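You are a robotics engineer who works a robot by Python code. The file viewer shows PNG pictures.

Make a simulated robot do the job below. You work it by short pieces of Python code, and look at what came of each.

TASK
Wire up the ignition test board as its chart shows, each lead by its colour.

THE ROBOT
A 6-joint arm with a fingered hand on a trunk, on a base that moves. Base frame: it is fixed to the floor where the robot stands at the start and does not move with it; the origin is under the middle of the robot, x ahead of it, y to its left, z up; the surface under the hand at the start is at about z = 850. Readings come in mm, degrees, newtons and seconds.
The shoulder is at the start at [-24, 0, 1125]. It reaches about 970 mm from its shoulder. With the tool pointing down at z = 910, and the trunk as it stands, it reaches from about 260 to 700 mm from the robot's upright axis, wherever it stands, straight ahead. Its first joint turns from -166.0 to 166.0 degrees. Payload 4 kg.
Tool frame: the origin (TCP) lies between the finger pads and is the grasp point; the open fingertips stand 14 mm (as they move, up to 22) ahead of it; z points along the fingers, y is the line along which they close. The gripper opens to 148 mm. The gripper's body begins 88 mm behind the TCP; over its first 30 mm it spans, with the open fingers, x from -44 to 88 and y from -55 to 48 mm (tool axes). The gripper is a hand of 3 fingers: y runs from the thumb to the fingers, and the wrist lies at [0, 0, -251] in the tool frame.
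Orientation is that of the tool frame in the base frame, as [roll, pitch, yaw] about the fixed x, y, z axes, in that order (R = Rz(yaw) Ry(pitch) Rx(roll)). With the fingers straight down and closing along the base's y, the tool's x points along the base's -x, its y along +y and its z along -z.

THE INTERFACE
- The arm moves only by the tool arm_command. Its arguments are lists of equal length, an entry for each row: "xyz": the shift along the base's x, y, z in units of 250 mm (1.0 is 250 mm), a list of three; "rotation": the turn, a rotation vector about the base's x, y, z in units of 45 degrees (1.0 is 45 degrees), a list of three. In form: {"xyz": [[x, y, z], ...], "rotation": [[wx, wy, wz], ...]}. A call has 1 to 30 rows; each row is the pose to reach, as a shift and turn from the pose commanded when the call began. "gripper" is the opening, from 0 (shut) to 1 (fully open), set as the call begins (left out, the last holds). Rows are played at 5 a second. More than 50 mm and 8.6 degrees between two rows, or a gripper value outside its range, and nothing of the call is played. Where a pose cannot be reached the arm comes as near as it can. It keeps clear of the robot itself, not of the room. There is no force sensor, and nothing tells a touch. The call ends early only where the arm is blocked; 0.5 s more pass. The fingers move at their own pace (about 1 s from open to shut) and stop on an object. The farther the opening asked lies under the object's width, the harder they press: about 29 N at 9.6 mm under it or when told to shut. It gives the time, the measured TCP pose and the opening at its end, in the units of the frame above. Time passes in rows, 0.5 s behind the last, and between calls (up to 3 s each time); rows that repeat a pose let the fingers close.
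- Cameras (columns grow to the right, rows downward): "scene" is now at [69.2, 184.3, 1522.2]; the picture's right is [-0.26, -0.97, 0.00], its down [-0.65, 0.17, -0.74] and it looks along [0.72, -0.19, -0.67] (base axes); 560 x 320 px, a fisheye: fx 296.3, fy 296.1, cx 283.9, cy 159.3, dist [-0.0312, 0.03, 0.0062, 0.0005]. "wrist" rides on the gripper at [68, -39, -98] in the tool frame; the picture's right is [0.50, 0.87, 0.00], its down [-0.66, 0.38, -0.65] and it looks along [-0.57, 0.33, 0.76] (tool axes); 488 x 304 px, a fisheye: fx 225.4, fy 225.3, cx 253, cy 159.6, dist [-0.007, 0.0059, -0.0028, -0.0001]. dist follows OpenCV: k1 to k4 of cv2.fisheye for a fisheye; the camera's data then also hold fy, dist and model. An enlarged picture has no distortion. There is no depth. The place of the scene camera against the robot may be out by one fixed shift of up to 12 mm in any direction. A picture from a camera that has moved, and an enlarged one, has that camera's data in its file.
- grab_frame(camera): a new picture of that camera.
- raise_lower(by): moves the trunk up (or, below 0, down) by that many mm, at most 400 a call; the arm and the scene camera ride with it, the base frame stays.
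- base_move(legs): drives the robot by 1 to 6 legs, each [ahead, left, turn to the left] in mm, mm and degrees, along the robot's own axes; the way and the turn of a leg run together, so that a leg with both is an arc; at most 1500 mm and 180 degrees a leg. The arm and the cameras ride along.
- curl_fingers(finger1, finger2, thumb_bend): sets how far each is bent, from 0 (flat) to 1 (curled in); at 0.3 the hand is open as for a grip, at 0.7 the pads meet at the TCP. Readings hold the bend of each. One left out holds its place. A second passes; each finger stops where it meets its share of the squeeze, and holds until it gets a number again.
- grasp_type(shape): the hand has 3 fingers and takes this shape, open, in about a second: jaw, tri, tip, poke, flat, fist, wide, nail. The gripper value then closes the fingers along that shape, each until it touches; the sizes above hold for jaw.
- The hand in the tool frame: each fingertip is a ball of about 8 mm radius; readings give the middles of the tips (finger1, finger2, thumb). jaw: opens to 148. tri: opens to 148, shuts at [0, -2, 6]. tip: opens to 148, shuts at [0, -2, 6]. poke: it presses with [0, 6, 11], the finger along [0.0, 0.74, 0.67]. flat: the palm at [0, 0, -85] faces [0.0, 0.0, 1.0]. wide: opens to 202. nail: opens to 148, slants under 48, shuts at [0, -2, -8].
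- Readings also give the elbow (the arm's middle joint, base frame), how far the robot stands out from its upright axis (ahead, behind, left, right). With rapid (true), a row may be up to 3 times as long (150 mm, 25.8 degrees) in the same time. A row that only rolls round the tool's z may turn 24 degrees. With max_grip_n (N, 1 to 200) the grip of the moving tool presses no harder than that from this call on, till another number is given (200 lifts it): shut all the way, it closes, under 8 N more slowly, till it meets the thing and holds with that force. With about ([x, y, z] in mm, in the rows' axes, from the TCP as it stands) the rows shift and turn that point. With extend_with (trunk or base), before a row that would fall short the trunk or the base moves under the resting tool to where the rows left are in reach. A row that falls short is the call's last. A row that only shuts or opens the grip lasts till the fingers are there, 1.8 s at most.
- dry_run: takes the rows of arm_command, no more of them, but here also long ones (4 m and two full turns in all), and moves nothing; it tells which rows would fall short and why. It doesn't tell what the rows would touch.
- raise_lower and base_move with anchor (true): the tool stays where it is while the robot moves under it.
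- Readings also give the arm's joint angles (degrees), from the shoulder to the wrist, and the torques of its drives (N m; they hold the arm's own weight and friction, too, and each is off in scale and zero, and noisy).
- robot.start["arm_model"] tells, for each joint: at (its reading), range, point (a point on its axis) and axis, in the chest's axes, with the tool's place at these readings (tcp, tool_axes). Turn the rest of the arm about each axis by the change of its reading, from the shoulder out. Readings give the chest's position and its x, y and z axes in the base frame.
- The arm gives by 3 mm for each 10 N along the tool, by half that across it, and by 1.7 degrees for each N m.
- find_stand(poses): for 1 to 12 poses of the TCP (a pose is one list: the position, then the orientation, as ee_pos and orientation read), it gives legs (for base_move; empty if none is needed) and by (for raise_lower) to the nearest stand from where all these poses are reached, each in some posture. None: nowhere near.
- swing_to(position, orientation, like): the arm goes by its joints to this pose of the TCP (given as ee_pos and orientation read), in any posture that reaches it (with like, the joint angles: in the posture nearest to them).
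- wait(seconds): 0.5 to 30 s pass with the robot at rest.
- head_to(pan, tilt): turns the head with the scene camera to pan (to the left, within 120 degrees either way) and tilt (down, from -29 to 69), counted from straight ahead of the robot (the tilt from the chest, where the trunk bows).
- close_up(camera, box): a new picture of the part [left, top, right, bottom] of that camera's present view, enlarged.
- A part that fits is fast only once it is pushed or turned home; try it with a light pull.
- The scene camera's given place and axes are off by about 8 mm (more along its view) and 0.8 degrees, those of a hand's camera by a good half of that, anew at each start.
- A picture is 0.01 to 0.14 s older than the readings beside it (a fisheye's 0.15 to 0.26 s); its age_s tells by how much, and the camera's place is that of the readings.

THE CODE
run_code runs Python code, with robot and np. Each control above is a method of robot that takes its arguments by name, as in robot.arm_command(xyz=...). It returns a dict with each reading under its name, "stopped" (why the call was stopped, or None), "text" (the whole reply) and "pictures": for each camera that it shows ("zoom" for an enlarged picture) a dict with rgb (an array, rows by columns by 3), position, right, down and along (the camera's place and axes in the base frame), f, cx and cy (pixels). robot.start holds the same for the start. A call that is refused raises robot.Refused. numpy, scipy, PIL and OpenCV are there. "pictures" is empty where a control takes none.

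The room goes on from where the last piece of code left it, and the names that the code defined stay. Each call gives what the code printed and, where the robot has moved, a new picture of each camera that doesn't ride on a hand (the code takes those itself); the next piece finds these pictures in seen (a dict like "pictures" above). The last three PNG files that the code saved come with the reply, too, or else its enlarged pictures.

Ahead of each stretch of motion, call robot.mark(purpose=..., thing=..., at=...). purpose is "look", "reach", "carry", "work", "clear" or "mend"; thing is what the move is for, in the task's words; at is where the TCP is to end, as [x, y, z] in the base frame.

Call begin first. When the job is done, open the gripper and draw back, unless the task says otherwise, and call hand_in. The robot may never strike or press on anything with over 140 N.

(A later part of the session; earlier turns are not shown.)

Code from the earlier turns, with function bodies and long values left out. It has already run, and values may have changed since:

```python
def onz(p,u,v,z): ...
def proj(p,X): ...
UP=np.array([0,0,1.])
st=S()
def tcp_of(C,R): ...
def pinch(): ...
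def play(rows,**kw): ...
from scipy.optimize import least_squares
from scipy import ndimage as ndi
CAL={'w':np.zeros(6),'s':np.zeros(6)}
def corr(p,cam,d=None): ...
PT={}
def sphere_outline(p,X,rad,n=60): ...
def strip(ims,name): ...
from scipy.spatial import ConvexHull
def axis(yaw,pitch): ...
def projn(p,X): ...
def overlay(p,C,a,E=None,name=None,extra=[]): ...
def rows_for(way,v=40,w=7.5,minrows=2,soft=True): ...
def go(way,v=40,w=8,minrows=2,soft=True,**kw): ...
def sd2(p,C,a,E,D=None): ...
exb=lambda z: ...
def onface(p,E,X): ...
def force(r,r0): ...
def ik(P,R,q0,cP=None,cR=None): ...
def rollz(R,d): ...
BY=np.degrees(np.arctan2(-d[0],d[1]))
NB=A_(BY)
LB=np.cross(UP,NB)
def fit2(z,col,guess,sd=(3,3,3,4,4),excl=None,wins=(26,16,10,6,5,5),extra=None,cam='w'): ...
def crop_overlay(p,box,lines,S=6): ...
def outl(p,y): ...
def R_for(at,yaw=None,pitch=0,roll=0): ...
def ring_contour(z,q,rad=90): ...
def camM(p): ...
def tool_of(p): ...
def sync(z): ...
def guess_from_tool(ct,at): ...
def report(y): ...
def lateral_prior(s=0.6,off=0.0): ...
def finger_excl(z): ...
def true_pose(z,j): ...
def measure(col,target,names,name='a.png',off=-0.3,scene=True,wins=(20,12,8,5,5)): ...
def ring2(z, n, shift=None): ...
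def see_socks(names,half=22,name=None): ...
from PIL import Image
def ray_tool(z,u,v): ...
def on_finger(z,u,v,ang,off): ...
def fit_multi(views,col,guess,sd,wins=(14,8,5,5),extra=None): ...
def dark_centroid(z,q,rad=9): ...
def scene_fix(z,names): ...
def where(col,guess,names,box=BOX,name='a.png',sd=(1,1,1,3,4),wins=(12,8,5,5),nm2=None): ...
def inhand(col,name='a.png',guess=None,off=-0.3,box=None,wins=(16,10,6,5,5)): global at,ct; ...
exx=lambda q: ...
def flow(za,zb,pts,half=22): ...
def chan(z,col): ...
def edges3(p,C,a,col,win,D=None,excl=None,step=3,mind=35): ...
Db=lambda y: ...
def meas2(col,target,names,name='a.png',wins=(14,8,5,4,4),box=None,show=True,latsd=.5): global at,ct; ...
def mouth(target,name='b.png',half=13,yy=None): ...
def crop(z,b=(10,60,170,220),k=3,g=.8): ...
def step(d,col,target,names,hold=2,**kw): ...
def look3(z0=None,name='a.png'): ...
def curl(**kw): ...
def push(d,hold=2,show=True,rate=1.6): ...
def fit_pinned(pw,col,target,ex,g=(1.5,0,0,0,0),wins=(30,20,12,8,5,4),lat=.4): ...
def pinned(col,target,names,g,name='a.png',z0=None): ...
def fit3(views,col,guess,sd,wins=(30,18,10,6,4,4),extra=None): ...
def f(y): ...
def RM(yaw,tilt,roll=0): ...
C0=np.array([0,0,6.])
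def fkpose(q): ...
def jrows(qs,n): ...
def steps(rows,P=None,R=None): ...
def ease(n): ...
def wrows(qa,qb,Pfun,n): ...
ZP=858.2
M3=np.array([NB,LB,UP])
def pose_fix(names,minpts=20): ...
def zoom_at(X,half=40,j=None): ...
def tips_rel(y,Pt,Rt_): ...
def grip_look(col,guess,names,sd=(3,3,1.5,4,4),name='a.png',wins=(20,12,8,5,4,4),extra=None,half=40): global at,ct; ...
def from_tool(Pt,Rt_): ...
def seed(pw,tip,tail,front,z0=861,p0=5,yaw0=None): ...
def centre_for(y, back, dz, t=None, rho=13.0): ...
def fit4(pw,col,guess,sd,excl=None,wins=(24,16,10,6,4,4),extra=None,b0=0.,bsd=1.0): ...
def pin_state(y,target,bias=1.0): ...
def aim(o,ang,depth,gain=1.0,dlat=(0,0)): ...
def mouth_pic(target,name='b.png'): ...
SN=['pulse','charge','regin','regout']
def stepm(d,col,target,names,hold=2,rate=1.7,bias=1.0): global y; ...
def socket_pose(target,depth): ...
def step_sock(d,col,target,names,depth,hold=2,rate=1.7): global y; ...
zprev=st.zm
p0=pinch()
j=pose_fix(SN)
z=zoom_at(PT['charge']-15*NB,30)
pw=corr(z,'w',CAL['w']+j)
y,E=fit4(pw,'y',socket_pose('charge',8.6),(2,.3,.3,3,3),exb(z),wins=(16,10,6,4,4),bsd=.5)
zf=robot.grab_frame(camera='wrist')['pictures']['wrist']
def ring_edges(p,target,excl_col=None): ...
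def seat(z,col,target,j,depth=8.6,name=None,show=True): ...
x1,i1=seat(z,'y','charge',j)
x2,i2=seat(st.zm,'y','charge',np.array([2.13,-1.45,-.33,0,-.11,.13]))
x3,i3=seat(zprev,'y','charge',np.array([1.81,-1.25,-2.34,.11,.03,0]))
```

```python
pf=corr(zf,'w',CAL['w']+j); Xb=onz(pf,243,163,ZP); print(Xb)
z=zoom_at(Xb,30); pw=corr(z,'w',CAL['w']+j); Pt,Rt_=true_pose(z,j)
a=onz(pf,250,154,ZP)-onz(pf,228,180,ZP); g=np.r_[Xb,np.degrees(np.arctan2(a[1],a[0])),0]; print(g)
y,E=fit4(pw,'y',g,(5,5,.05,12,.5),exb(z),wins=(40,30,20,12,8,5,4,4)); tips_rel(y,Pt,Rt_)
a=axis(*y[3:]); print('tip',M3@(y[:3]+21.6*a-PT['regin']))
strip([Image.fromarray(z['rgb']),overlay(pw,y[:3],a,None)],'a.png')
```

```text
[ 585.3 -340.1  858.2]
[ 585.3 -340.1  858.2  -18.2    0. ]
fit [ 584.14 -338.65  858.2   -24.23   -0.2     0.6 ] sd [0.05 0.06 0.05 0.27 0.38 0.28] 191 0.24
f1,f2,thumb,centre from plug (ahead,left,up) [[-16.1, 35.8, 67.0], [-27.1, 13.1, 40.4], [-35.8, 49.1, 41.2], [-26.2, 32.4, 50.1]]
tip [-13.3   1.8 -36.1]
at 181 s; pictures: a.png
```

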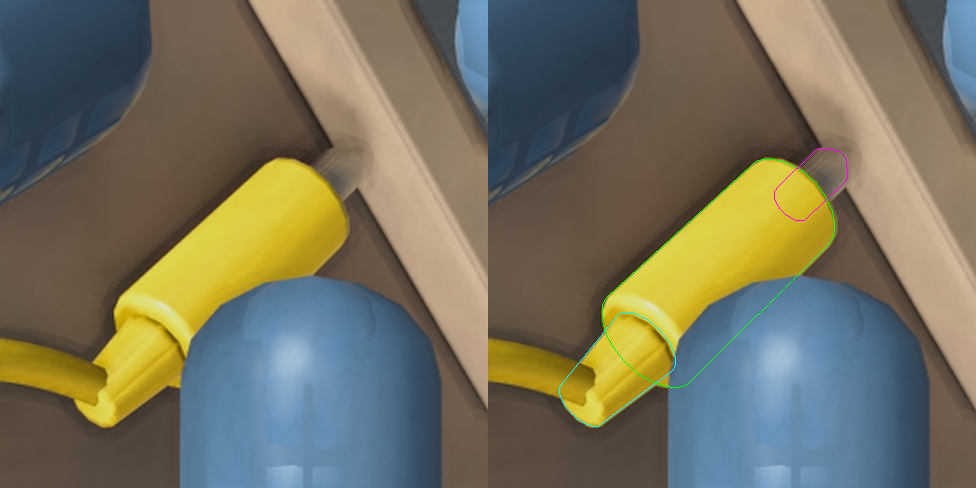

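```python
TM=54; yB=y.copy(); RA=RM(yB[3],TM); off=Pt-st.P; print(M3@off)
tgt=centre_for(yB,10.5,2,TM,15)-np.array([2.3,1.2,0])@M3; tgt[2]=866.0
robot.mark(purpose='reach',thing='yellow lead, second plug',at=list(map(float,tcp_of(tgt,RA))))
print(ik(tcp_of(tgt,RA),RA,st.r['joint angles']))
r=go([(tgt+UP*24-axis(yB[3],0)*6+LB*3,RA),(tgt+UP*9,RA)],v=14,w=4,gripper=19/148)
def table_look(col,guess,names,half=36,wins=(24,16,10,6,4,4),sd=(3,3,.05,6,.5),zp=None):
    j=pose_fix(names,15) if names else np.zeros(6); z=zoom_at(guess[:3],half); pw=corr(z,'w',CAL['w']+j); Pt,Rt_=true_pose(z,j); st.Pt,st.Rt,st.z,st.pw=Pt,Rt_,z,pw
    print('true-cmd',M3@(Pt-st.P),'meas-cmd',M3@(np.array(st.r['ee_pos'])-st.P))
    y,E=fit4(pw,col,np.r_[guess[:2],zp or ZP,guess[3],0],sd,exb(z) if col!='b' else tip_excl(z),wins=wins); d=tips_rel(y,Pt,Rt_)
    strip([Image.fromarray(z['rgb']),overlay(pw,y[:3],axis(*y[3:]),np.vstack(list(E.values())),None,extra=[(sphere_outline(pw,Pt+Rt_@w_,8),'red') for w_ in np.array(st.r['fingertips'])])],'a.png'); return y,d
SR=['charge','regin','regout','ignin','ignout']
yB,d=table_look('y',yB,['regin','regout','ignin','ignout'])
```

```text
[1.4 2.4 0.7]
(array([ 30.8,  45.9,   0. , 106. , -13.5, -33.4,  70.8]), 0.0)
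t 182.7 rows 8 pinch cmd [ 576.  -336.6  875. ] meas-cmd [-0.  -0.3  0.1] rot err [0.1 0.1 0.2] tips [[15.0, 9.0, 5.0], [-14.8, 8.9, 6.0], [-0.4, -17.1, 6.1]] [0.65, 0.65, 0.65]
seen [('regin', 30)]
pose error [ 2.33 -2.49 -1.08  0.06  0.06 -0.02] rms 0.24
true-cmd [2.5 0.6 2.8] meas-cmd [ 0.1 -0.3  0.1]
fit [ 584.88 -338.51  858.2   -25.02   -0.22    1.12] sd [0.04 0.06 0.05 0.34 0.51 0.33] 198 0.22
f1,f2,thumb,centre from plug (ahead,left,up) [[2.9, -1.2, 34.4], [-11.1, -16.3, 12.8], [-11.9, 13.4, 12.3], [-6.5, -1.1, 19.6]]
at 183 s; pictures: scene, a.png
```

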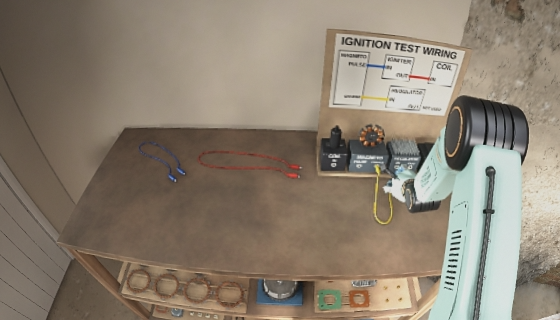

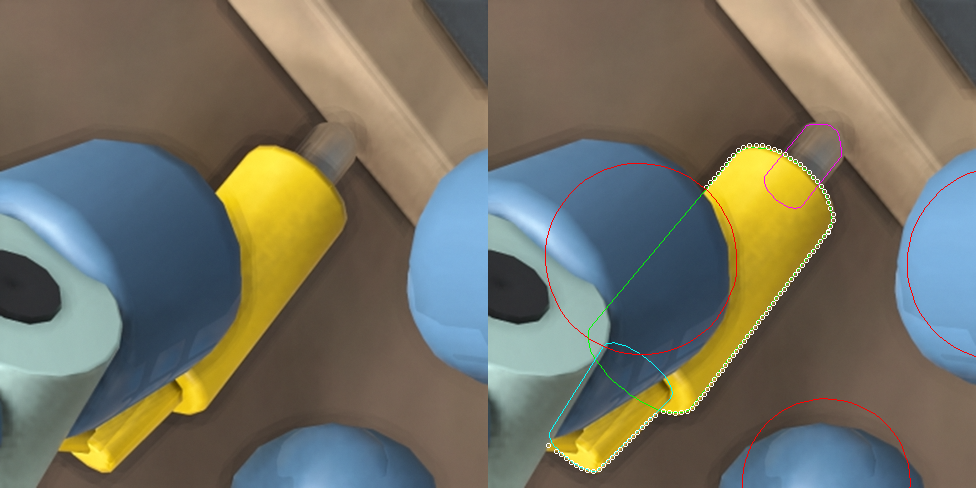

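```python
aA=axis(yB[3],0); lA=np.cross(UP,aA); RA=RM(yB[3],TM); p0=pinch()
r=go([(p0+lA*2.0-UP*3-aA*.7,RA),(p0+lA*2.0-UP*9.0-aA*.7,RA)],v=4)
curl(finger2=.686,thumb_bend=.686)
y=grip_look('y',yB,['regin','regout','ignin','ignout'],sd=(3,3,1,6,2),wins=(24,16,12,8,5,4,4))
```

```text
t 183.9 rows 6 pinch cmd [ 576.2 -334.5  866. ] meas-cmd [ 0.4 -1.2 -0. ] rot err [ 0.  -0.   0.2] tips [[15.0, 9.0, 5.0], [-14.8, 8.9, 6.0], [-0.4, -17.1, 6.1]] [0.65, 0.65, 0.65]
185.2 [[15.0, 9.0, 5.0], [-9.4, 4.7, 6.6], [-0.4, -10.1, 3.5]] [0.65, 0.69, 0.67] force [ 0.1 -0.3  0.5]
seen [('regin', 9)]
true-cmd [0.8 0.8 0.7]
fit [ 586.02 -336.82  859.14  -27.48   -2.38] [126] [np.float64(0.23)]
f1,f2,thumb,centre from plug (ahead,left,up) [[-0.5, -1.4, 22.3], [-11.7, -10.4, 2.0], [-14.9, 6.8, 4.1], [-9.4, -1.5, 7.2]]
ct [-0.1 -1.3 17.9] rel tilt 56.1
at 185 s; pictures: scene, a.png
```

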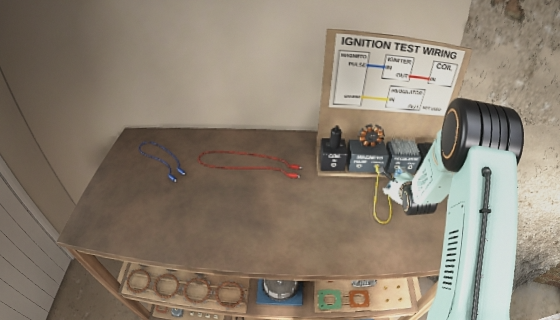

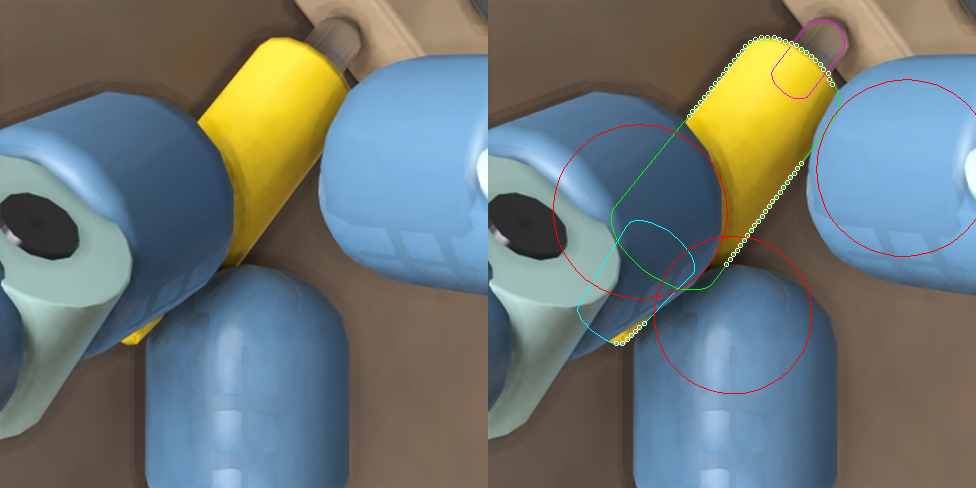

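```python
robot.mark(purpose='mend',thing='yellow lead, second plug',at=list(map(float,st.P+aA*9)))
p0=pinch(); RA=RM(-26.5,TM)
r=go([(p0+UP*2.5-aA*.5,st.R)],v=3,minrows=3,gripper=22/148)
r=go([(p0+UP*3.5+aA*9+lA*1.2,RA)],v=4)
yB,d=table_look('y',y,['regin','regout','ignin','ignout'])
```

```text
t 186.1 rows 3 pinch cmd [ 575.8 -334.3  868.5] meas-cmd [ 0.2 -1.9  0.2] rot err [0.1 0.  0.2] tips [[16.7, 10.3, 6.0], [-16.7, 10.4, 6.2], [0.1, -19.9, 6.7]] [0.64, 0.64, 0.64]
t 187.5 rows 6 pinch cmd [ 584.9 -337.2  869.5] meas-cmd [ 0.  -0.9 -0.1] rot err [0.1 0.1 0. ] tips [[16.7, 10.3, 6.0], [-16.7, 10.4, 6.2], [-0.4, -18.8, 6.2]] [0.64, 0.64, 0.64]
seen [('regin', 25)]
pose error [ 1.95 -0.3   0.03  0.02  0.06  0.01] rms 0.32
true-cmd [1.5 1.1 1.6] meas-cmd [ 0.3 -0.9 -0.1]
fit [ 587.59 -338.4   858.2   -28.7     0.21    0.86] sd [0.03 0.05 0.05 0.3  0.46 0.22] 250 0.38
f1,f2,thumb,centre from plug (ahead,left,up) [[9.9, 1.0, 28.7], [-6.2, -16.4, 5.2], [-7.9, 17.0, 4.9], [-1.7, 1.1, 12.9]]
at 188 s; pictures: scene, a.png
```

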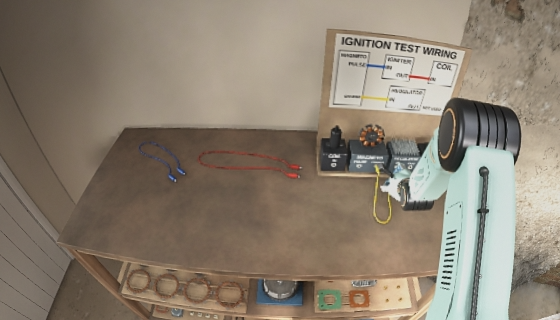

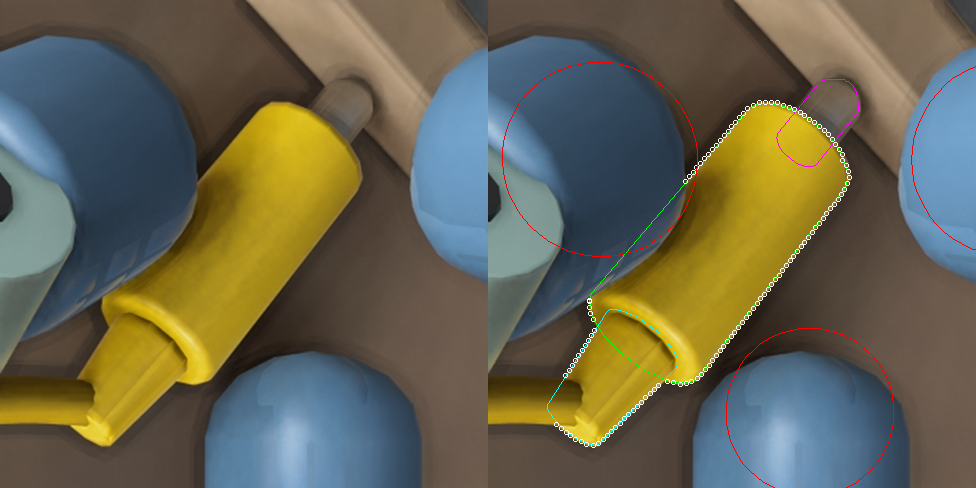

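```python
aA=axis(yB[3],0); lA=np.cross(UP,aA); RA=RM(yB[3],TM); p0=pinch(); t=p0+aA*.5; t[2]=865.6
r=go([(t,RA)],v=3,minrows=3,gripper=18/148)
curl(finger1=.668,finger2=.681,thumb_bend=.681)
y=grip_look('y',yB,['regin','regout','ignin','ignout'],sd=(3,3,1,6,2),wins=(24,16,12,8,5,4,4))
```

```text
t 188.6 rows 3 pinch cmd [ 585.4 -337.5  865.6] meas-cmd [-0.9  1.   0.6] rot err [ 0.2  0.  -0. ] tips [[9.6, 5.8, 3.1], [-10.4, 7.8, 4.4], [0.4, -13.6, 2.9]] [0.69, 0.69, 0.65]
189.5 [[13.7, 8.3, 6.2], [-12.5, 8.7, 4.0], [-0.5, -9.6, 6.9]] [0.66, 0.67, 0.7] force [-3.1  1.1 -0.2]
seen [('regin', 33)]
pose error [ 0.59 -1.6   0.12  0.06  0.01 -0.05] rms 0.24
true-cmd [1.9 0.6 1.2]
fit [ 585.61 -342.4   859.46  -40.8    -1.1 ] [87] [np.float64(0.15)]
f1,f2,thumb,centre from plug (ahead,left,up) [[7.1, 6.6, 20.3], [-4.4, -9.7, 3.1], [-6.0, 12.3, 2.4], [-2.1, 4.9, 7.2]]
ct [-7.2  1.8 11. ] rel tilt 53.2
at 190 s; pictures: scene, a.png
```

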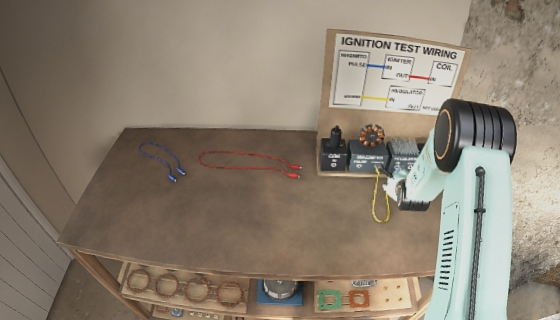

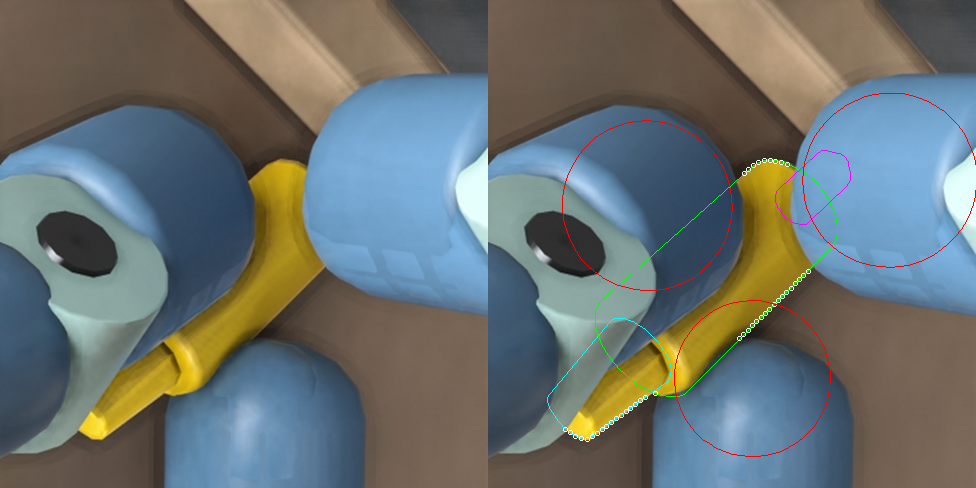

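```python
robot.mark(purpose='carry',thing='yellow lead, second plug to REGULATOR IN',at=list(map(float,PT['regin']-27*NB+UP*6)))
p0=pinch()
r=go([(p0+UP*4-NB*1,RA),(p0+UP*12-NB*1.5,RA)],v=4)
SR=['regin','regout','ignin','ignout']
y=grip_look('y',from_tool,SR,sd=(3,3,3,6,4),wins=(30,20,12,8,5,4,4))
```

```text
t 191.4 rows 7 pinch cmd [ 583.9 -337.   877.6] meas-cmd [ 0.8 -0.1 -0. ] rot err [ 0.2  0.  -0. ] tips [[13.7, 8.3, 6.2], [-10.0, 5.7, 6.4], [0.4, -12.6, 5.8]] [0.66, 0.68, 0.68]
seen [('regin', 35)]
pose error [ 1.3  -1.12 -0.13  0.05  0.04 -0.03] rms 0.21
true-cmd [2.6 0.6 0.8]
Traceback (most recent call last):
  File "code181", line 5, in <module>
    y=grip_look('y',from_tool,SR,sd=(3,3,3,6,4),wins=(30,20,12,8,5,4,4))
  File "code138", line 9, in grip_look
    y,Es=fit3([(pw,exb(z) if col!='b' else None,.5,1)],col,g,sd,wins=wins,extra=extra); tips_rel(y,Pt,Rt_)
         ~~~~^^^^^^^^^^^^^^^^^^^^^^^^^^^^^^^^^^^^^^^^^^^^^^^^^^^^^^^^^^^^^^^^^^^^^^^^^
  File "code132", line 5, in fit3
    s=least_squares(lambda y:np.r_[np.concatenate([sd2(p,y[:3],axis(*y[3:]),E)*w for (p,ex,w,k),E in zip(views,Es) if sum(len(e) for e in E.values())]),(y-x0)/sd,extra(y) if extra else []],y,loss='soft_l1',f_scale=.3); y=s.x
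  File "code132", line 5, in <lambda>
    s=least_squares(lambda y:np.r_[np.concatenate([sd2(p,y[:3],axis(*y[3:]),E)*w for (p,ex,w,k),E in zip(views,Es) if sum(len(e) for e in E.values())]),(y-x0)/sd,extra(y) if extra else []],y,loss='soft_l1',f_scale=.3); y=s.x
                                   ~~~~~~~~~~~~~~^^^^^^^^^^^^^^^^^^^^^^^^^^^^^^^^^^^^^^^^^^^^^^^^^^^^^^^^^^^^^^^^^^^^^^^^^^^^^^^^^^^^^^^^^^^^^^^^^^^^^^
ValueError: need at least one array to concatenate
at 191 s; pictures: scene, 966_zoom.png, 967_zoom.png, 969_zoom.png
```

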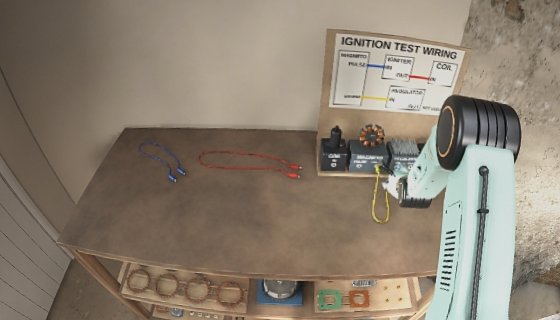

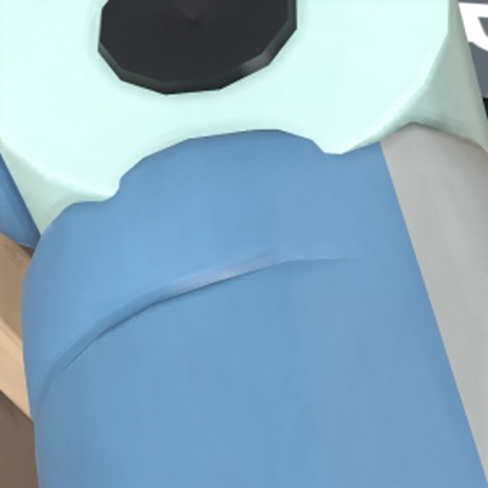

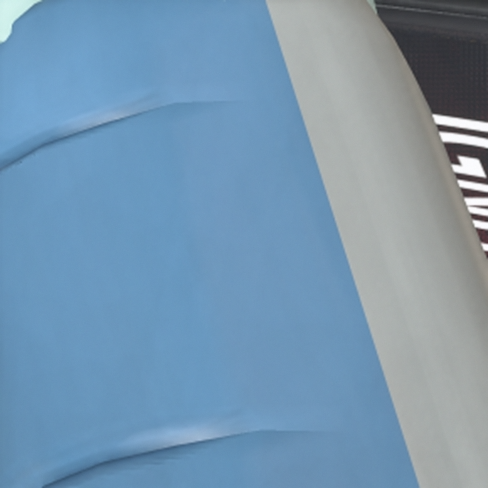

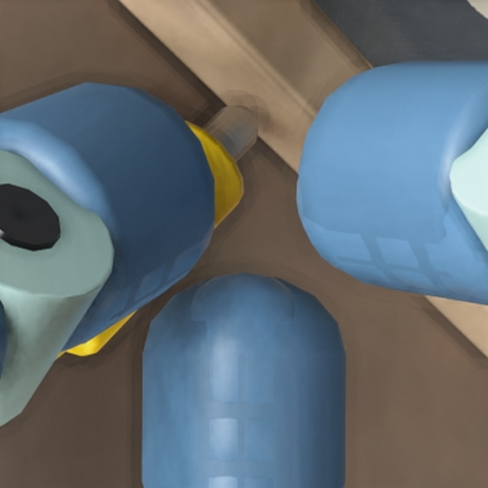

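```python
robot.mark(purpose='mend',thing='yellow lead, second plug',at=list(map(float,st.P-UP*14)))
curl(finger2=.635,thumb_bend=.635)
r=go([(pinch()-UP*6,RA)],v=4)
yB,d=table_look('y',np.r_[586.5,-339.5,ZP,-30,0],SR,wins=(40,30,20,12,8,5,4,4),sd=(4,4,.05,10,.5))
```

```text
192.2 [[13.7, 8.3, 6.2], [-17.9, 9.4, 5.4], [-0.6, -21.3, 6.0]] [0.66, 0.63, 0.63] force [-2.3 -0.3  1.3]
t 192.9 rows 3 pinch cmd [ 583.9 -337.   871.6] meas-cmd [ 0.6  0.  -0.9] rot err [ 0.2  0.  -0. ] tips [[13.7, 8.3, 6.2], [-17.9, 9.4, 5.4], [-0.6, -21.3, 6.0]] [0.66, 0.63, 0.63]
seen [('regin', 33)]
pose error [ 2.69 -1.3  -0.88  0.04  0.06 -0.02] rms 0.25
true-cmd [2.5 0.7 2.5] meas-cmd [ 0.6  0.2 -0.9]
fit [ 586.67 -339.02  858.2   -36.37   -0.02    0.66] sd [0.03 0.05 0.05 0.22 0.36 0.22] 244 0.34
f1,f2,thumb,centre from plug (ahead,left,up) [[8.3, 2.4, 28.8], [-5.7, -16.4, 7.5], [-10.2, 18.6, 6.9], [-1.2, 1.5, 15.9]]
at 193 s; pictures: scene, a.png
```

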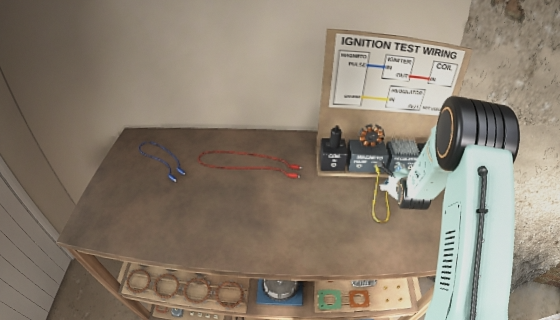

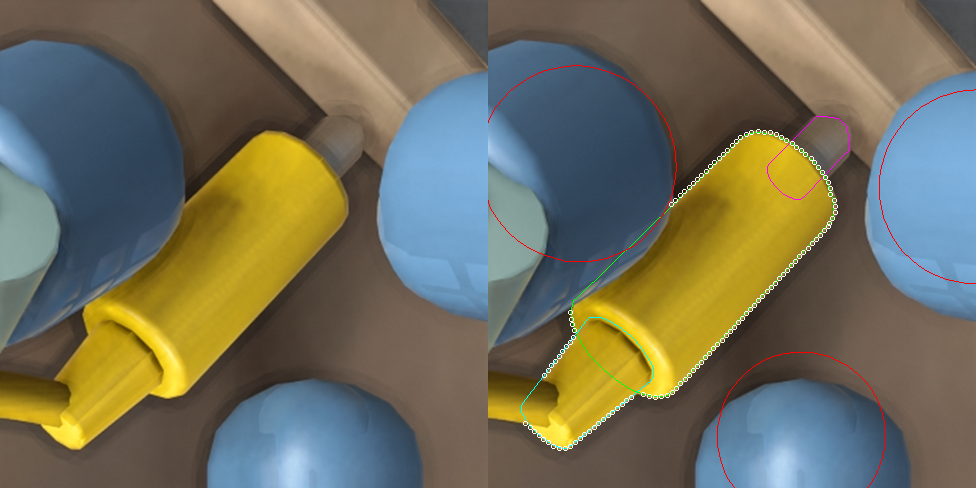

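```python
aA=axis(yB[3],0); lA=np.cross(UP,aA); RA=RM(yB[3],TM); cur=st.Pt+st.Rt@C0
t=pinch()+centre_for(yB,5.0,0,TM,15)-cur+lA*.4; t[2]=869.0
r=go([(t,RA)],v=3,w=4)
curl(finger2=.662,thumb_bend=.662)
y1=grip_look('y',yB,SR,sd=(3,3,.3,6,1),wins=(24,16,12,8,5,4,4),name='b.png'); z0=st.z; rF=st.r
r=go([(pinch()-UP*6,RA)],v=3,minrows=4); print(force(r,rF))
y=grip_look('y',y1,SR,sd=(3,3,.3,6,1),wins=(24,16,12,8,5,4,4))
```

```text
t 193.7 rows 3 pinch cmd [ 583.8 -338.3  869. ] meas-cmd [ 0.6 -0.  -0.4] rot err [-0.2  0.  -0. ] tips [[13.7, 8.3, 6.2], [-17.9, 9.4, 5.4], [-0.6, -21.3, 6.0]] [0.66, 0.63, 0.63]
194.6 [[13.7, 8.3, 6.2], [-12.5, 7.1, 6.2], [-0.3, -15.3, 5.8]] [0.66, 0.66, 0.66] force [-1.9 -0.2  1.3]
seen [('regin', 32), ('ignin', 3)]
pose error [ 2.39  0.11 -0.47 -0.    0.05 -0.01] rms 0.21
true-cmd [ 2.8 -0.4  0.9]
fit [ 586.65 -339.11  858.6   -35.83    0.24] [192] [np.float64(0.25)]
f1,f2,thumb,centre from plug (ahead,left,up) [[9.6, -0.8, 24.1], [-4.2, -12.9, 5.4], [-4.7, 12.6, 5.0], [0.0, -0.5, 11.3]]
ct [-7.7 -5.  12.6] rel tilt 53.8
t 195.9 rows 4 pinch cmd [ 583.8 -338.3  863. ] meas-cmd [ 0.3 -0.8  2.5] rot err [-0.2 -0.1 -0. ] tips [[13.7, 8.3, 6.2], [-12.5, 7.1, 6.2], [-0.2, -14.6, 4.9]] [0.66, 0.66, 0.65]
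[-2.8  2.1 -3.3]
seen [('regin', 30), ('regout', 29), ('ignin', 2)]
pose error [ 0.78 -2.17  0.3   0.05 -0.06  0.04] rms 0.54
true-cmd [2.5 0.  2.6]
fit [ 586.65 -339.56  858.54  -34.65    0.12] [173] [np.float64(0.28)]
f1,f2,thumb,centre from plug (ahead,left,up) [[8.9, -0.4, 20.0], [-5.1, -12.1, 1.1], [-5.6, 12.9, 1.7], [-0.7, 0.2, 7.1]]
ct [-4.7 -2.5 10.7] rel tilt 54.1
at 196 s; pictures: scene, b.png, a.png
```

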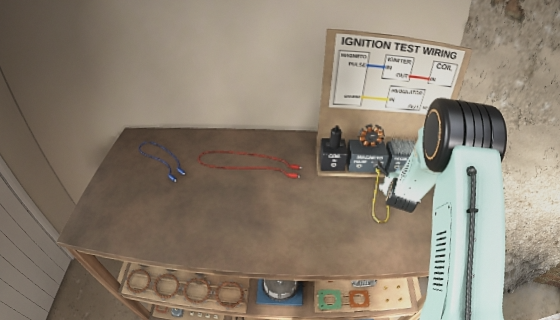

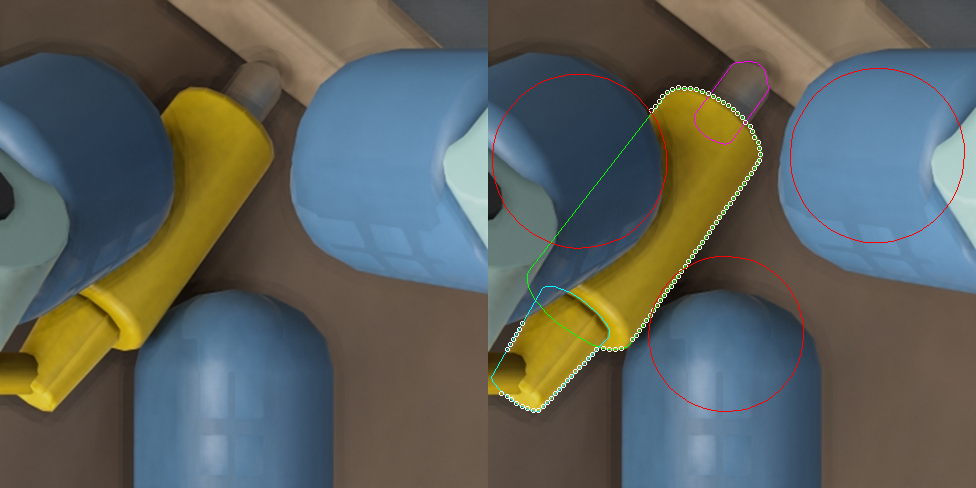

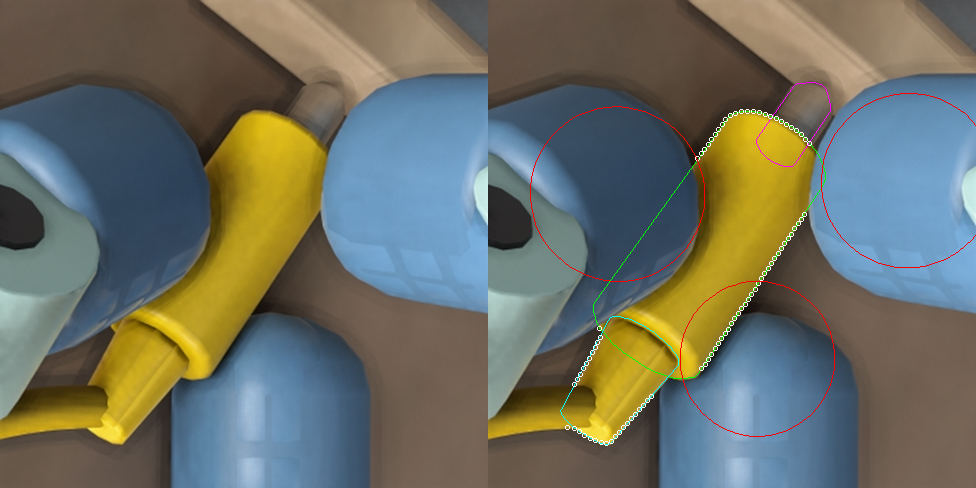

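```python
curl(finger2=.682,thumb_bend=.682)
robot.mark(purpose='carry',thing='yellow lead, second plug to REGULATOR IN',at=list(map(float,PT['regin']-27*NB+UP*6)))
y1=grip_look('y',y,SR,sd=(3,3,.6,6,2),wins=(24,16,12,8,5,4,4),name='b.png')
```

```text
197.1 [[13.7, 8.3, 6.2], [-10.8, 3.7, 5.1], [-0.1, -16.3, 4.2]] [0.66, 0.69, 0.64] force [-0.6  1.4 -2.9]
seen [('regin', 32), ('regout', 23)]
pose error [ 1.74 -1.22  0.66  0.02 -0.06  0.14] rms 0.51
true-cmd [ 1.9 -0.4  2.4]
fit [ 587.51 -338.56  858.35  -28.      2.06] [168] [np.float64(0.33)]
f1,f2,thumb,centre from plug (ahead,left,up) [[8.7, -3.2, 19.7], [-7.7, -9.3, 1.8], [-5.5, 13.3, 1.7], [-1.2, -1.5, 7.2]]
ct [-3.5 -4.  11.1] rel tilt 51.3
at 197 s; pictures: scene, b.png
```

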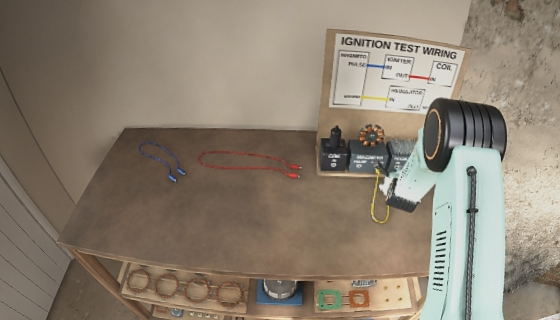

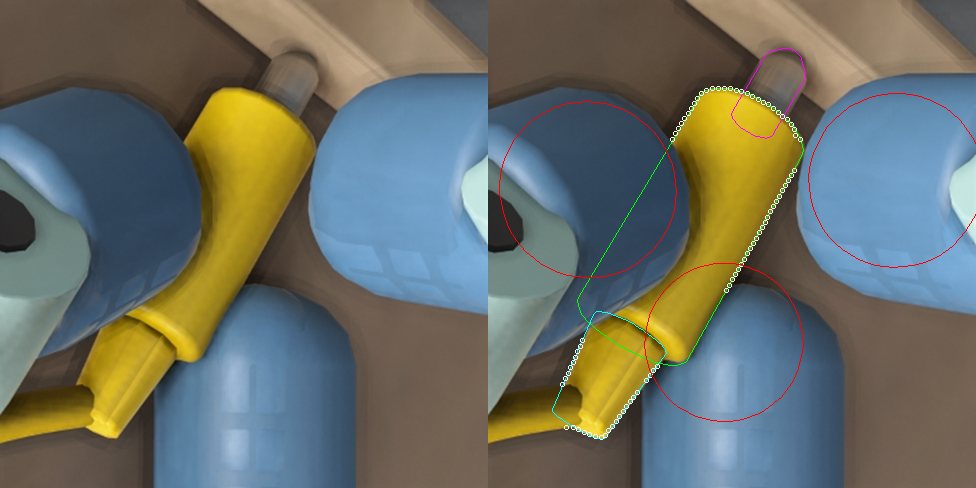

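```python
p0=pinch()
r=go([(p0+UP*4-NB*.5,RA),(p0+UP*15-NB*1.5,RA)],v=4)
y=grip_look('y',from_tool,SR,sd=(3,3,3,6,4),wins=(30,20,12,8,5,4,4))
```

```text
t 198.6 rows 7 pinch cmd [ 582.4 -337.8  878. ] meas-cmd [ 1.1 -2.3  0.5] rot err [-0.2  0.  -0.1] tips [[13.7, 8.3, 6.2], [-13.7, 2.3, 4.9], [-0.2, -16.1, 5.3]] [0.66, 0.68, 0.65]
seen [('regin', 34)]
pose error [ 1.19 -2.18 -0.12  0.08  0.03 -0.05] rms 0.26
true-cmd [ 2.5 -0.1  0.6]
fit [ 585.15 -335.83  870.15  -40.09    0.01] [149] [np.float64(0.18)]
f1,f2,thumb,centre from plug (ahead,left,up) [[11.1, -2.1, 21.3], [-5.0, -11.8, 0.5], [-4.8, 11.0, 2.1], [1.5, -2.5, 8.5]]
ct [-5.3 -6.1  9.9] rel tilt 53.9
at 199 s; pictures: scene, a.png
```

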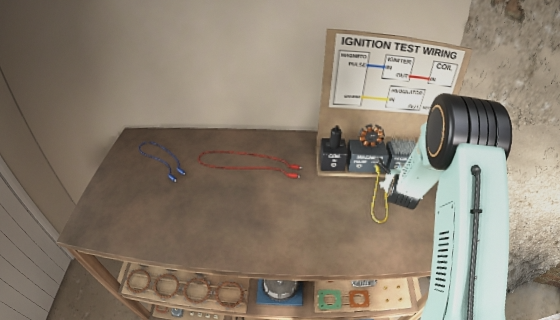

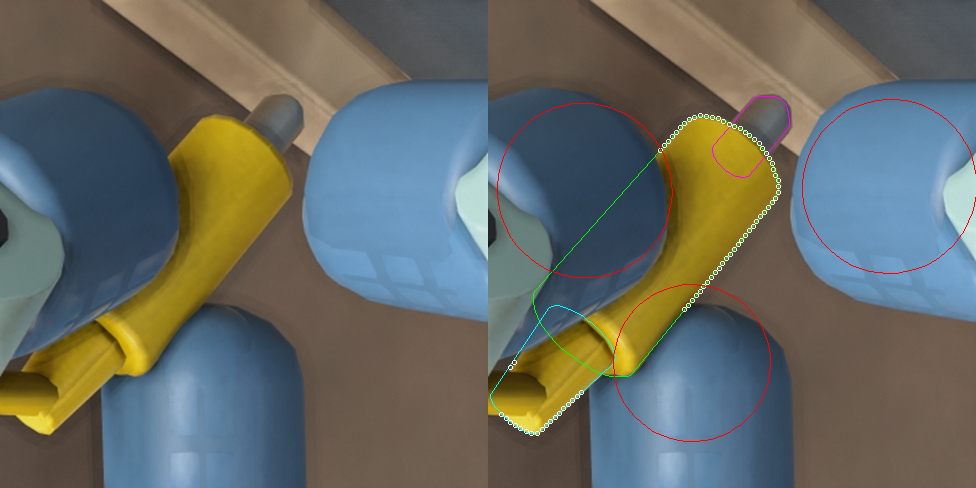

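```python
o,ang=pin_state(y,'regin',.5)
w=aim(o,ang,-4.0); print(ik(tcp_of(*w),w[1],st.r['joint angles']))
r=go([w],v=7,w=4)
y=grip_look('y',from_tool,SR,sd=(3,3,3,8,4),wins=(30,20,12,8,5,4,4))
o,ang=pin_state(y,'regin',.5); mouth_pic('regin')
```

```text
pin tip (in,left,up) [-14.52  -1.24 -24.41] axis (left,up) [-22.97   0.01]
(array([ 35.5,  43.7,   0. , 101.6, -41.6, -31.4,  87.5]), 0.0)
t 200.9 rows 9 pinch cmd [ 589.8 -347.2  902.4] meas-cmd [ 0.6 -0.4  0.5] rot err [ 0.  -0.  -0.1] tips [[13.7, 8.3, 6.2], [-13.7, 2.3, 4.9], [-0.2, -16.1, 5.3]] [0.66, 0.68, 0.65]
seen [('regin', 27), ('regout', 56), ('ignin', 60), ('ignout', 60)]
pose error [ 1.36 -1.68 -0.39 -0.02  0.08 -0.01] rms 0.21
true-cmd [2.2 1.4 1.3]
fit [ 591.89 -344.15  894.24  -16.83    2.59] [153] [np.float64(0.33)]
f1,f2,thumb,centre from plug (ahead,left,up) [[11.7, -1.9, 21.8], [-5.5, -11.4, 1.7], [-5.0, 11.3, 3.5], [1.5, -2.2, 9.4]]
ct [-6.  -6.  10.8] rel tilt 51.2
pin tip (in,left,up) [-3.84  1.42  0.65] axis (left,up) [0.29 2.59]
at 201 s; pictures: scene, a.png, b.png
```

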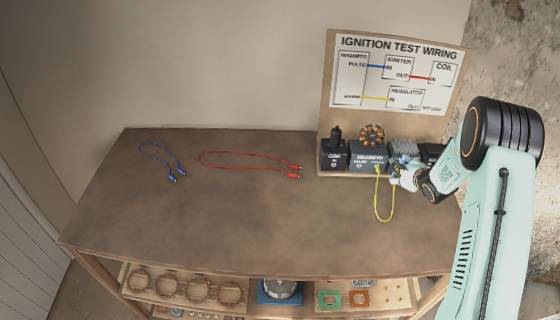

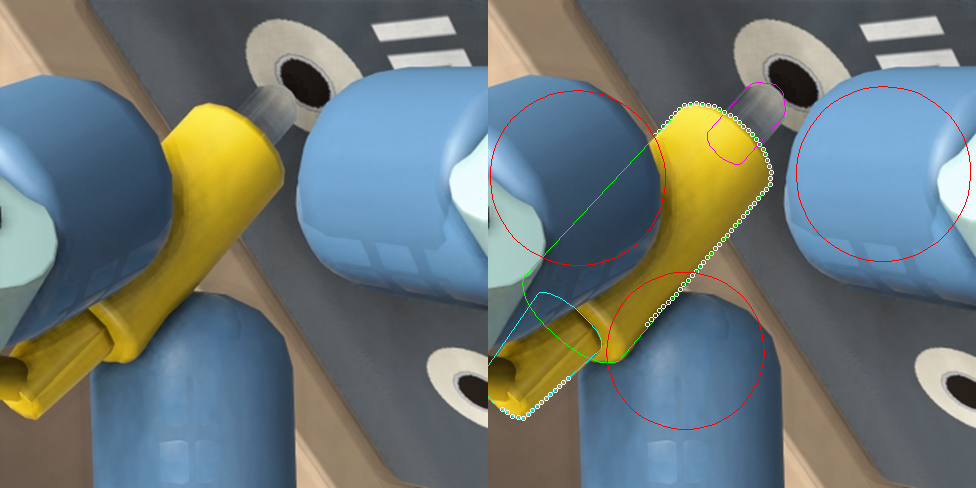

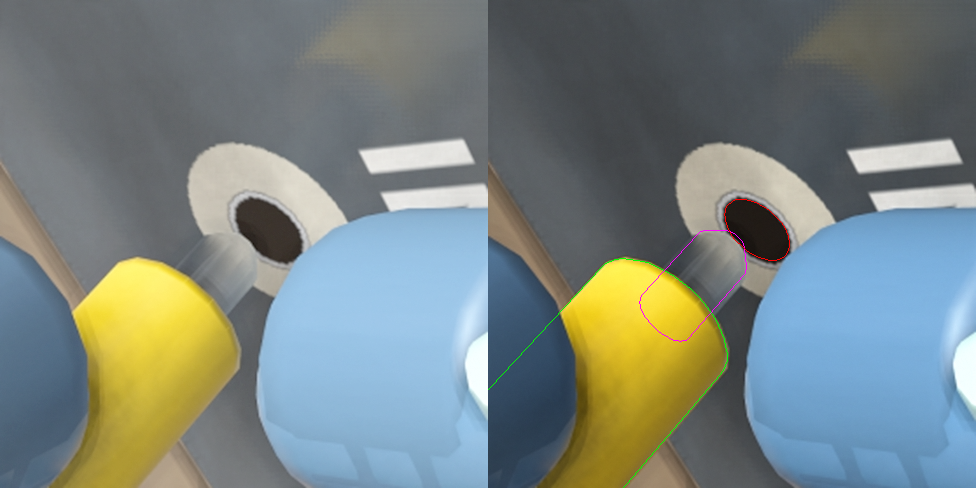

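```python
robot.mark(purpose='work',thing='yellow lead, second plug into REGULATOR IN',at=list(map(float,st.P+NB*12.5)))
w=aim(o,ang+np.array([0,1.0]),0.2)
rows=rows_for([w],v=2.5,w=2); r=play(rows+[rows[-1]]); rF=st.r
y=grip_look('y',from_tool,SR,sd=(2,2,2,4,3),wins=(20,12,8,5,4,4))
o,ang=pin_state(y,'regin',.5); mouth_pic('regin')
```

```text
t 201.8 rows 4 pinch cmd [ 593.8 -349.8  903. ] meas-cmd [-0.3 -1.9 -0.3] rot err [-0.1 -0.1  0.2] tips [[13.7, 8.3, 6.2], [-13.7, 2.3, 4.9], [-0.2, -16.1, 5.3]] [0.66, 0.68, 0.65]
seen [('regout', 55), ('ignin', 60), ('ignout', 60)]
pose error [ 2.71 -1.02 -1.2   0.04  0.01  0.17] rms 0.19
true-cmd [2.  1.1 1.7]
fit [ 595.18 -346.56  895.25  -15.98   -0.61] [154] [np.float64(0.38)]
f1,f2,thumb,centre from plug (ahead,left,up) [[11.8, -2.3, 21.8], [-5.6, -11.5, 1.8], [-4.7, 11.2, 3.6], [1.6, -2.4, 9.5]]
ct [-6.  -6.2 10.8] rel tilt 51.1
pin tip (in,left,up) [0.01 0.42 0.43] axis (left,up) [ 1.14 -0.61]
at 202 s; pictures: scene, a.png, b.png
```

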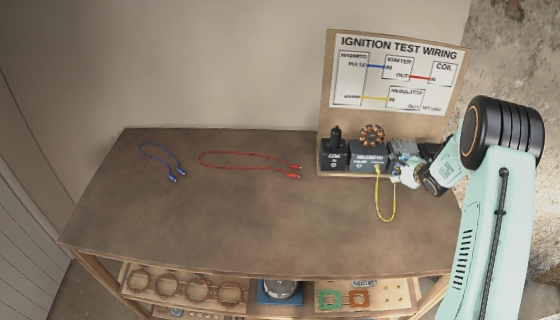

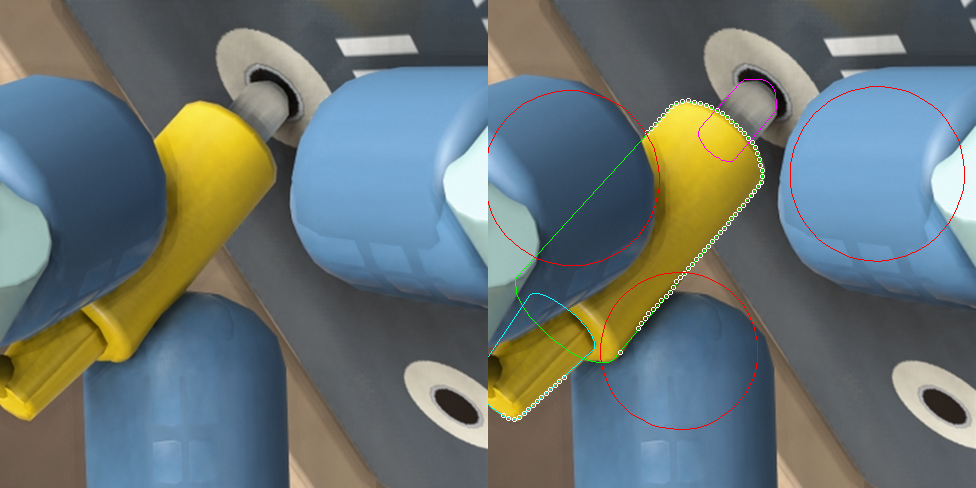

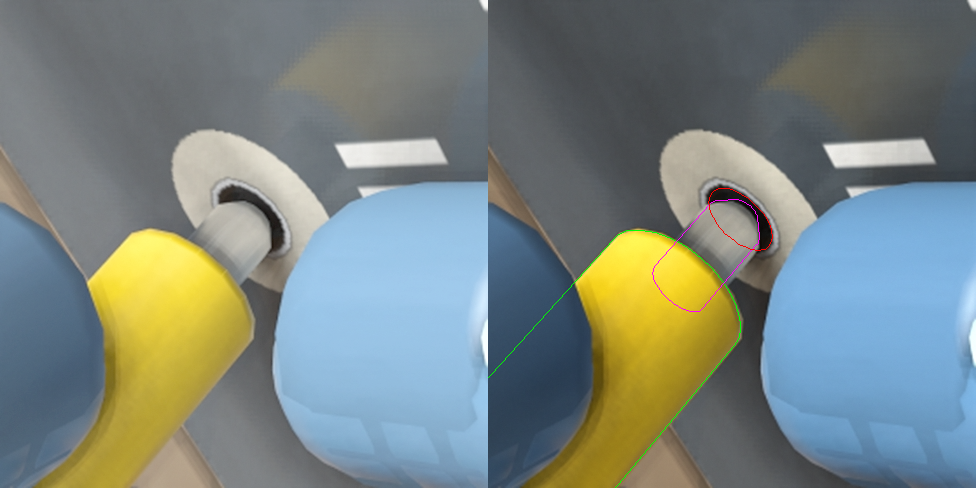

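```python
o,ang=stepm((2,-.3,-.3),'y','regin',SR,bias=.5)
```

```text
t 202.7 rows 4 pinch cmd [ 595.7 -350.7  902.7] meas-cmd [-1.4 -1.1 -0.5] rot err [-0.1 -0.1  0.2] tips [[13.7, 8.3, 6.2], [-13.7, 2.3, 4.9], [-0.2, -16.1, 5.3]] [0.66, 0.68, 0.65]
force [ 2.4 -0.5  0. ] lag [-1.  -1.4 -0.5]
seen [('regout', 60), ('ignin', 60), ('ignout', 60)]
pose error [ 1.6  -1.13 -0.3   0.07  0.03 -0.  ] rms 0.16
true-cmd [1.2 1.1 1.5]
fit [ 596.04 -347.02  894.79  -15.3     0.68] [159] [np.float64(0.37)]
f1,f2,thumb,centre from plug (ahead,left,up) [[12.4, -2.6, 21.5], [-5.5, -11.6, 1.9], [-4.4, 11.1, 3.6], [1.9, -2.5, 9.4]]
ct [-6.  -6.4 10.7] rel tilt 49.9
pin tip (in,left,up) [0.96 0.49 0.47] axis (left,up) [1.82 0.68]
at 203 s; pictures: scene, a.png, b.png
```

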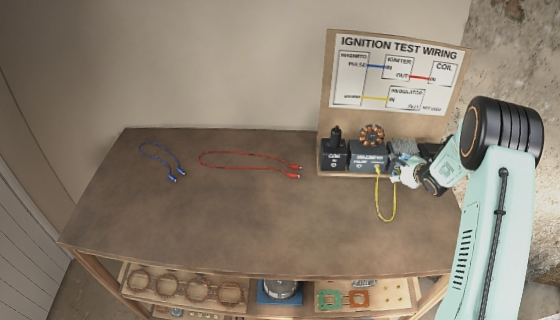

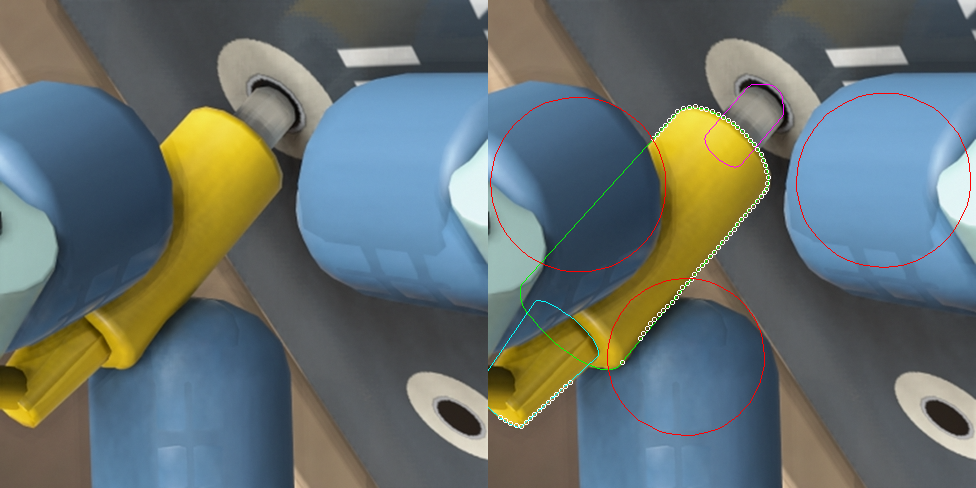

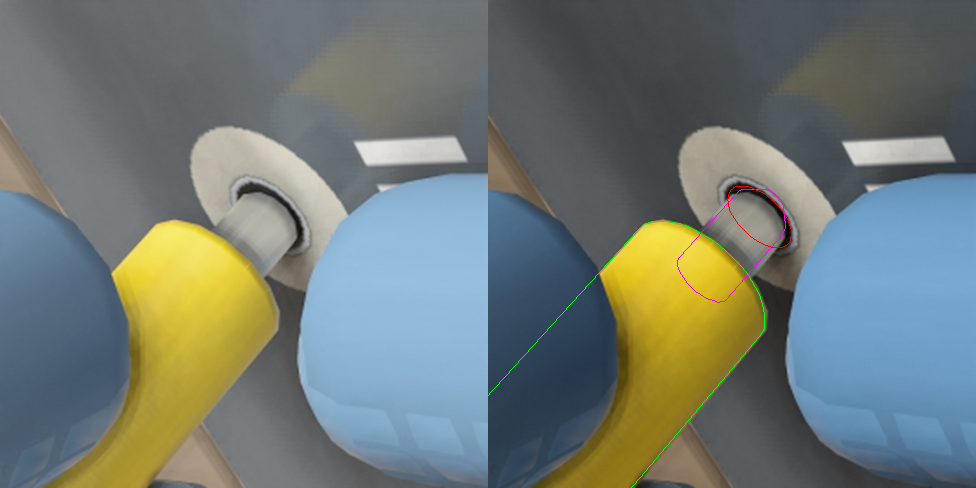

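```python
o,ang=stepm((2.5,0,0),'y','regin',SR,bias=.5)
```

```text
t 203.6 rows 4 pinch cmd [ 598.  -351.4  902.7] meas-cmd [-1.6 -1.1  1.3] rot err [-0.1 -0.1  0.2] tips [[13.7, 8.3, 6.2], [-14.6, 1.2, 4.9], [-0.2, -16.1, 5.3]] [0.66, 0.68, 0.65]
force [ 4.1 -0.3 -0.6] lag [-1.2 -1.6  1.3]
seen [('regin', 1), ('regout', 54), ('ignin', 60), ('ignout', 60)]
pose error [ 0.53 -1.39  0.01  0.13 -0.03  0.09] rms 0.18
true-cmd [0.5 1.3 1.4]
fit [ 597.3  -347.25  894.42  -16.      1.25] [158] [np.float64(0.37)]
f1,f2,thumb,centre from plug (ahead,left,up) [[13.2, -2.4, 21.7], [-5.7, -11.2, 1.2], [-3.9, 11.1, 4.0], [2.6, -2.5, 9.7]]
ct [-6.5 -6.7 10.5] rel tilt 49.2
pin tip (in,left,up) [2.23 0.37 0.31] axis (left,up) [1.12 1.25]
at 204 s; pictures: scene, a.png, b.png
```

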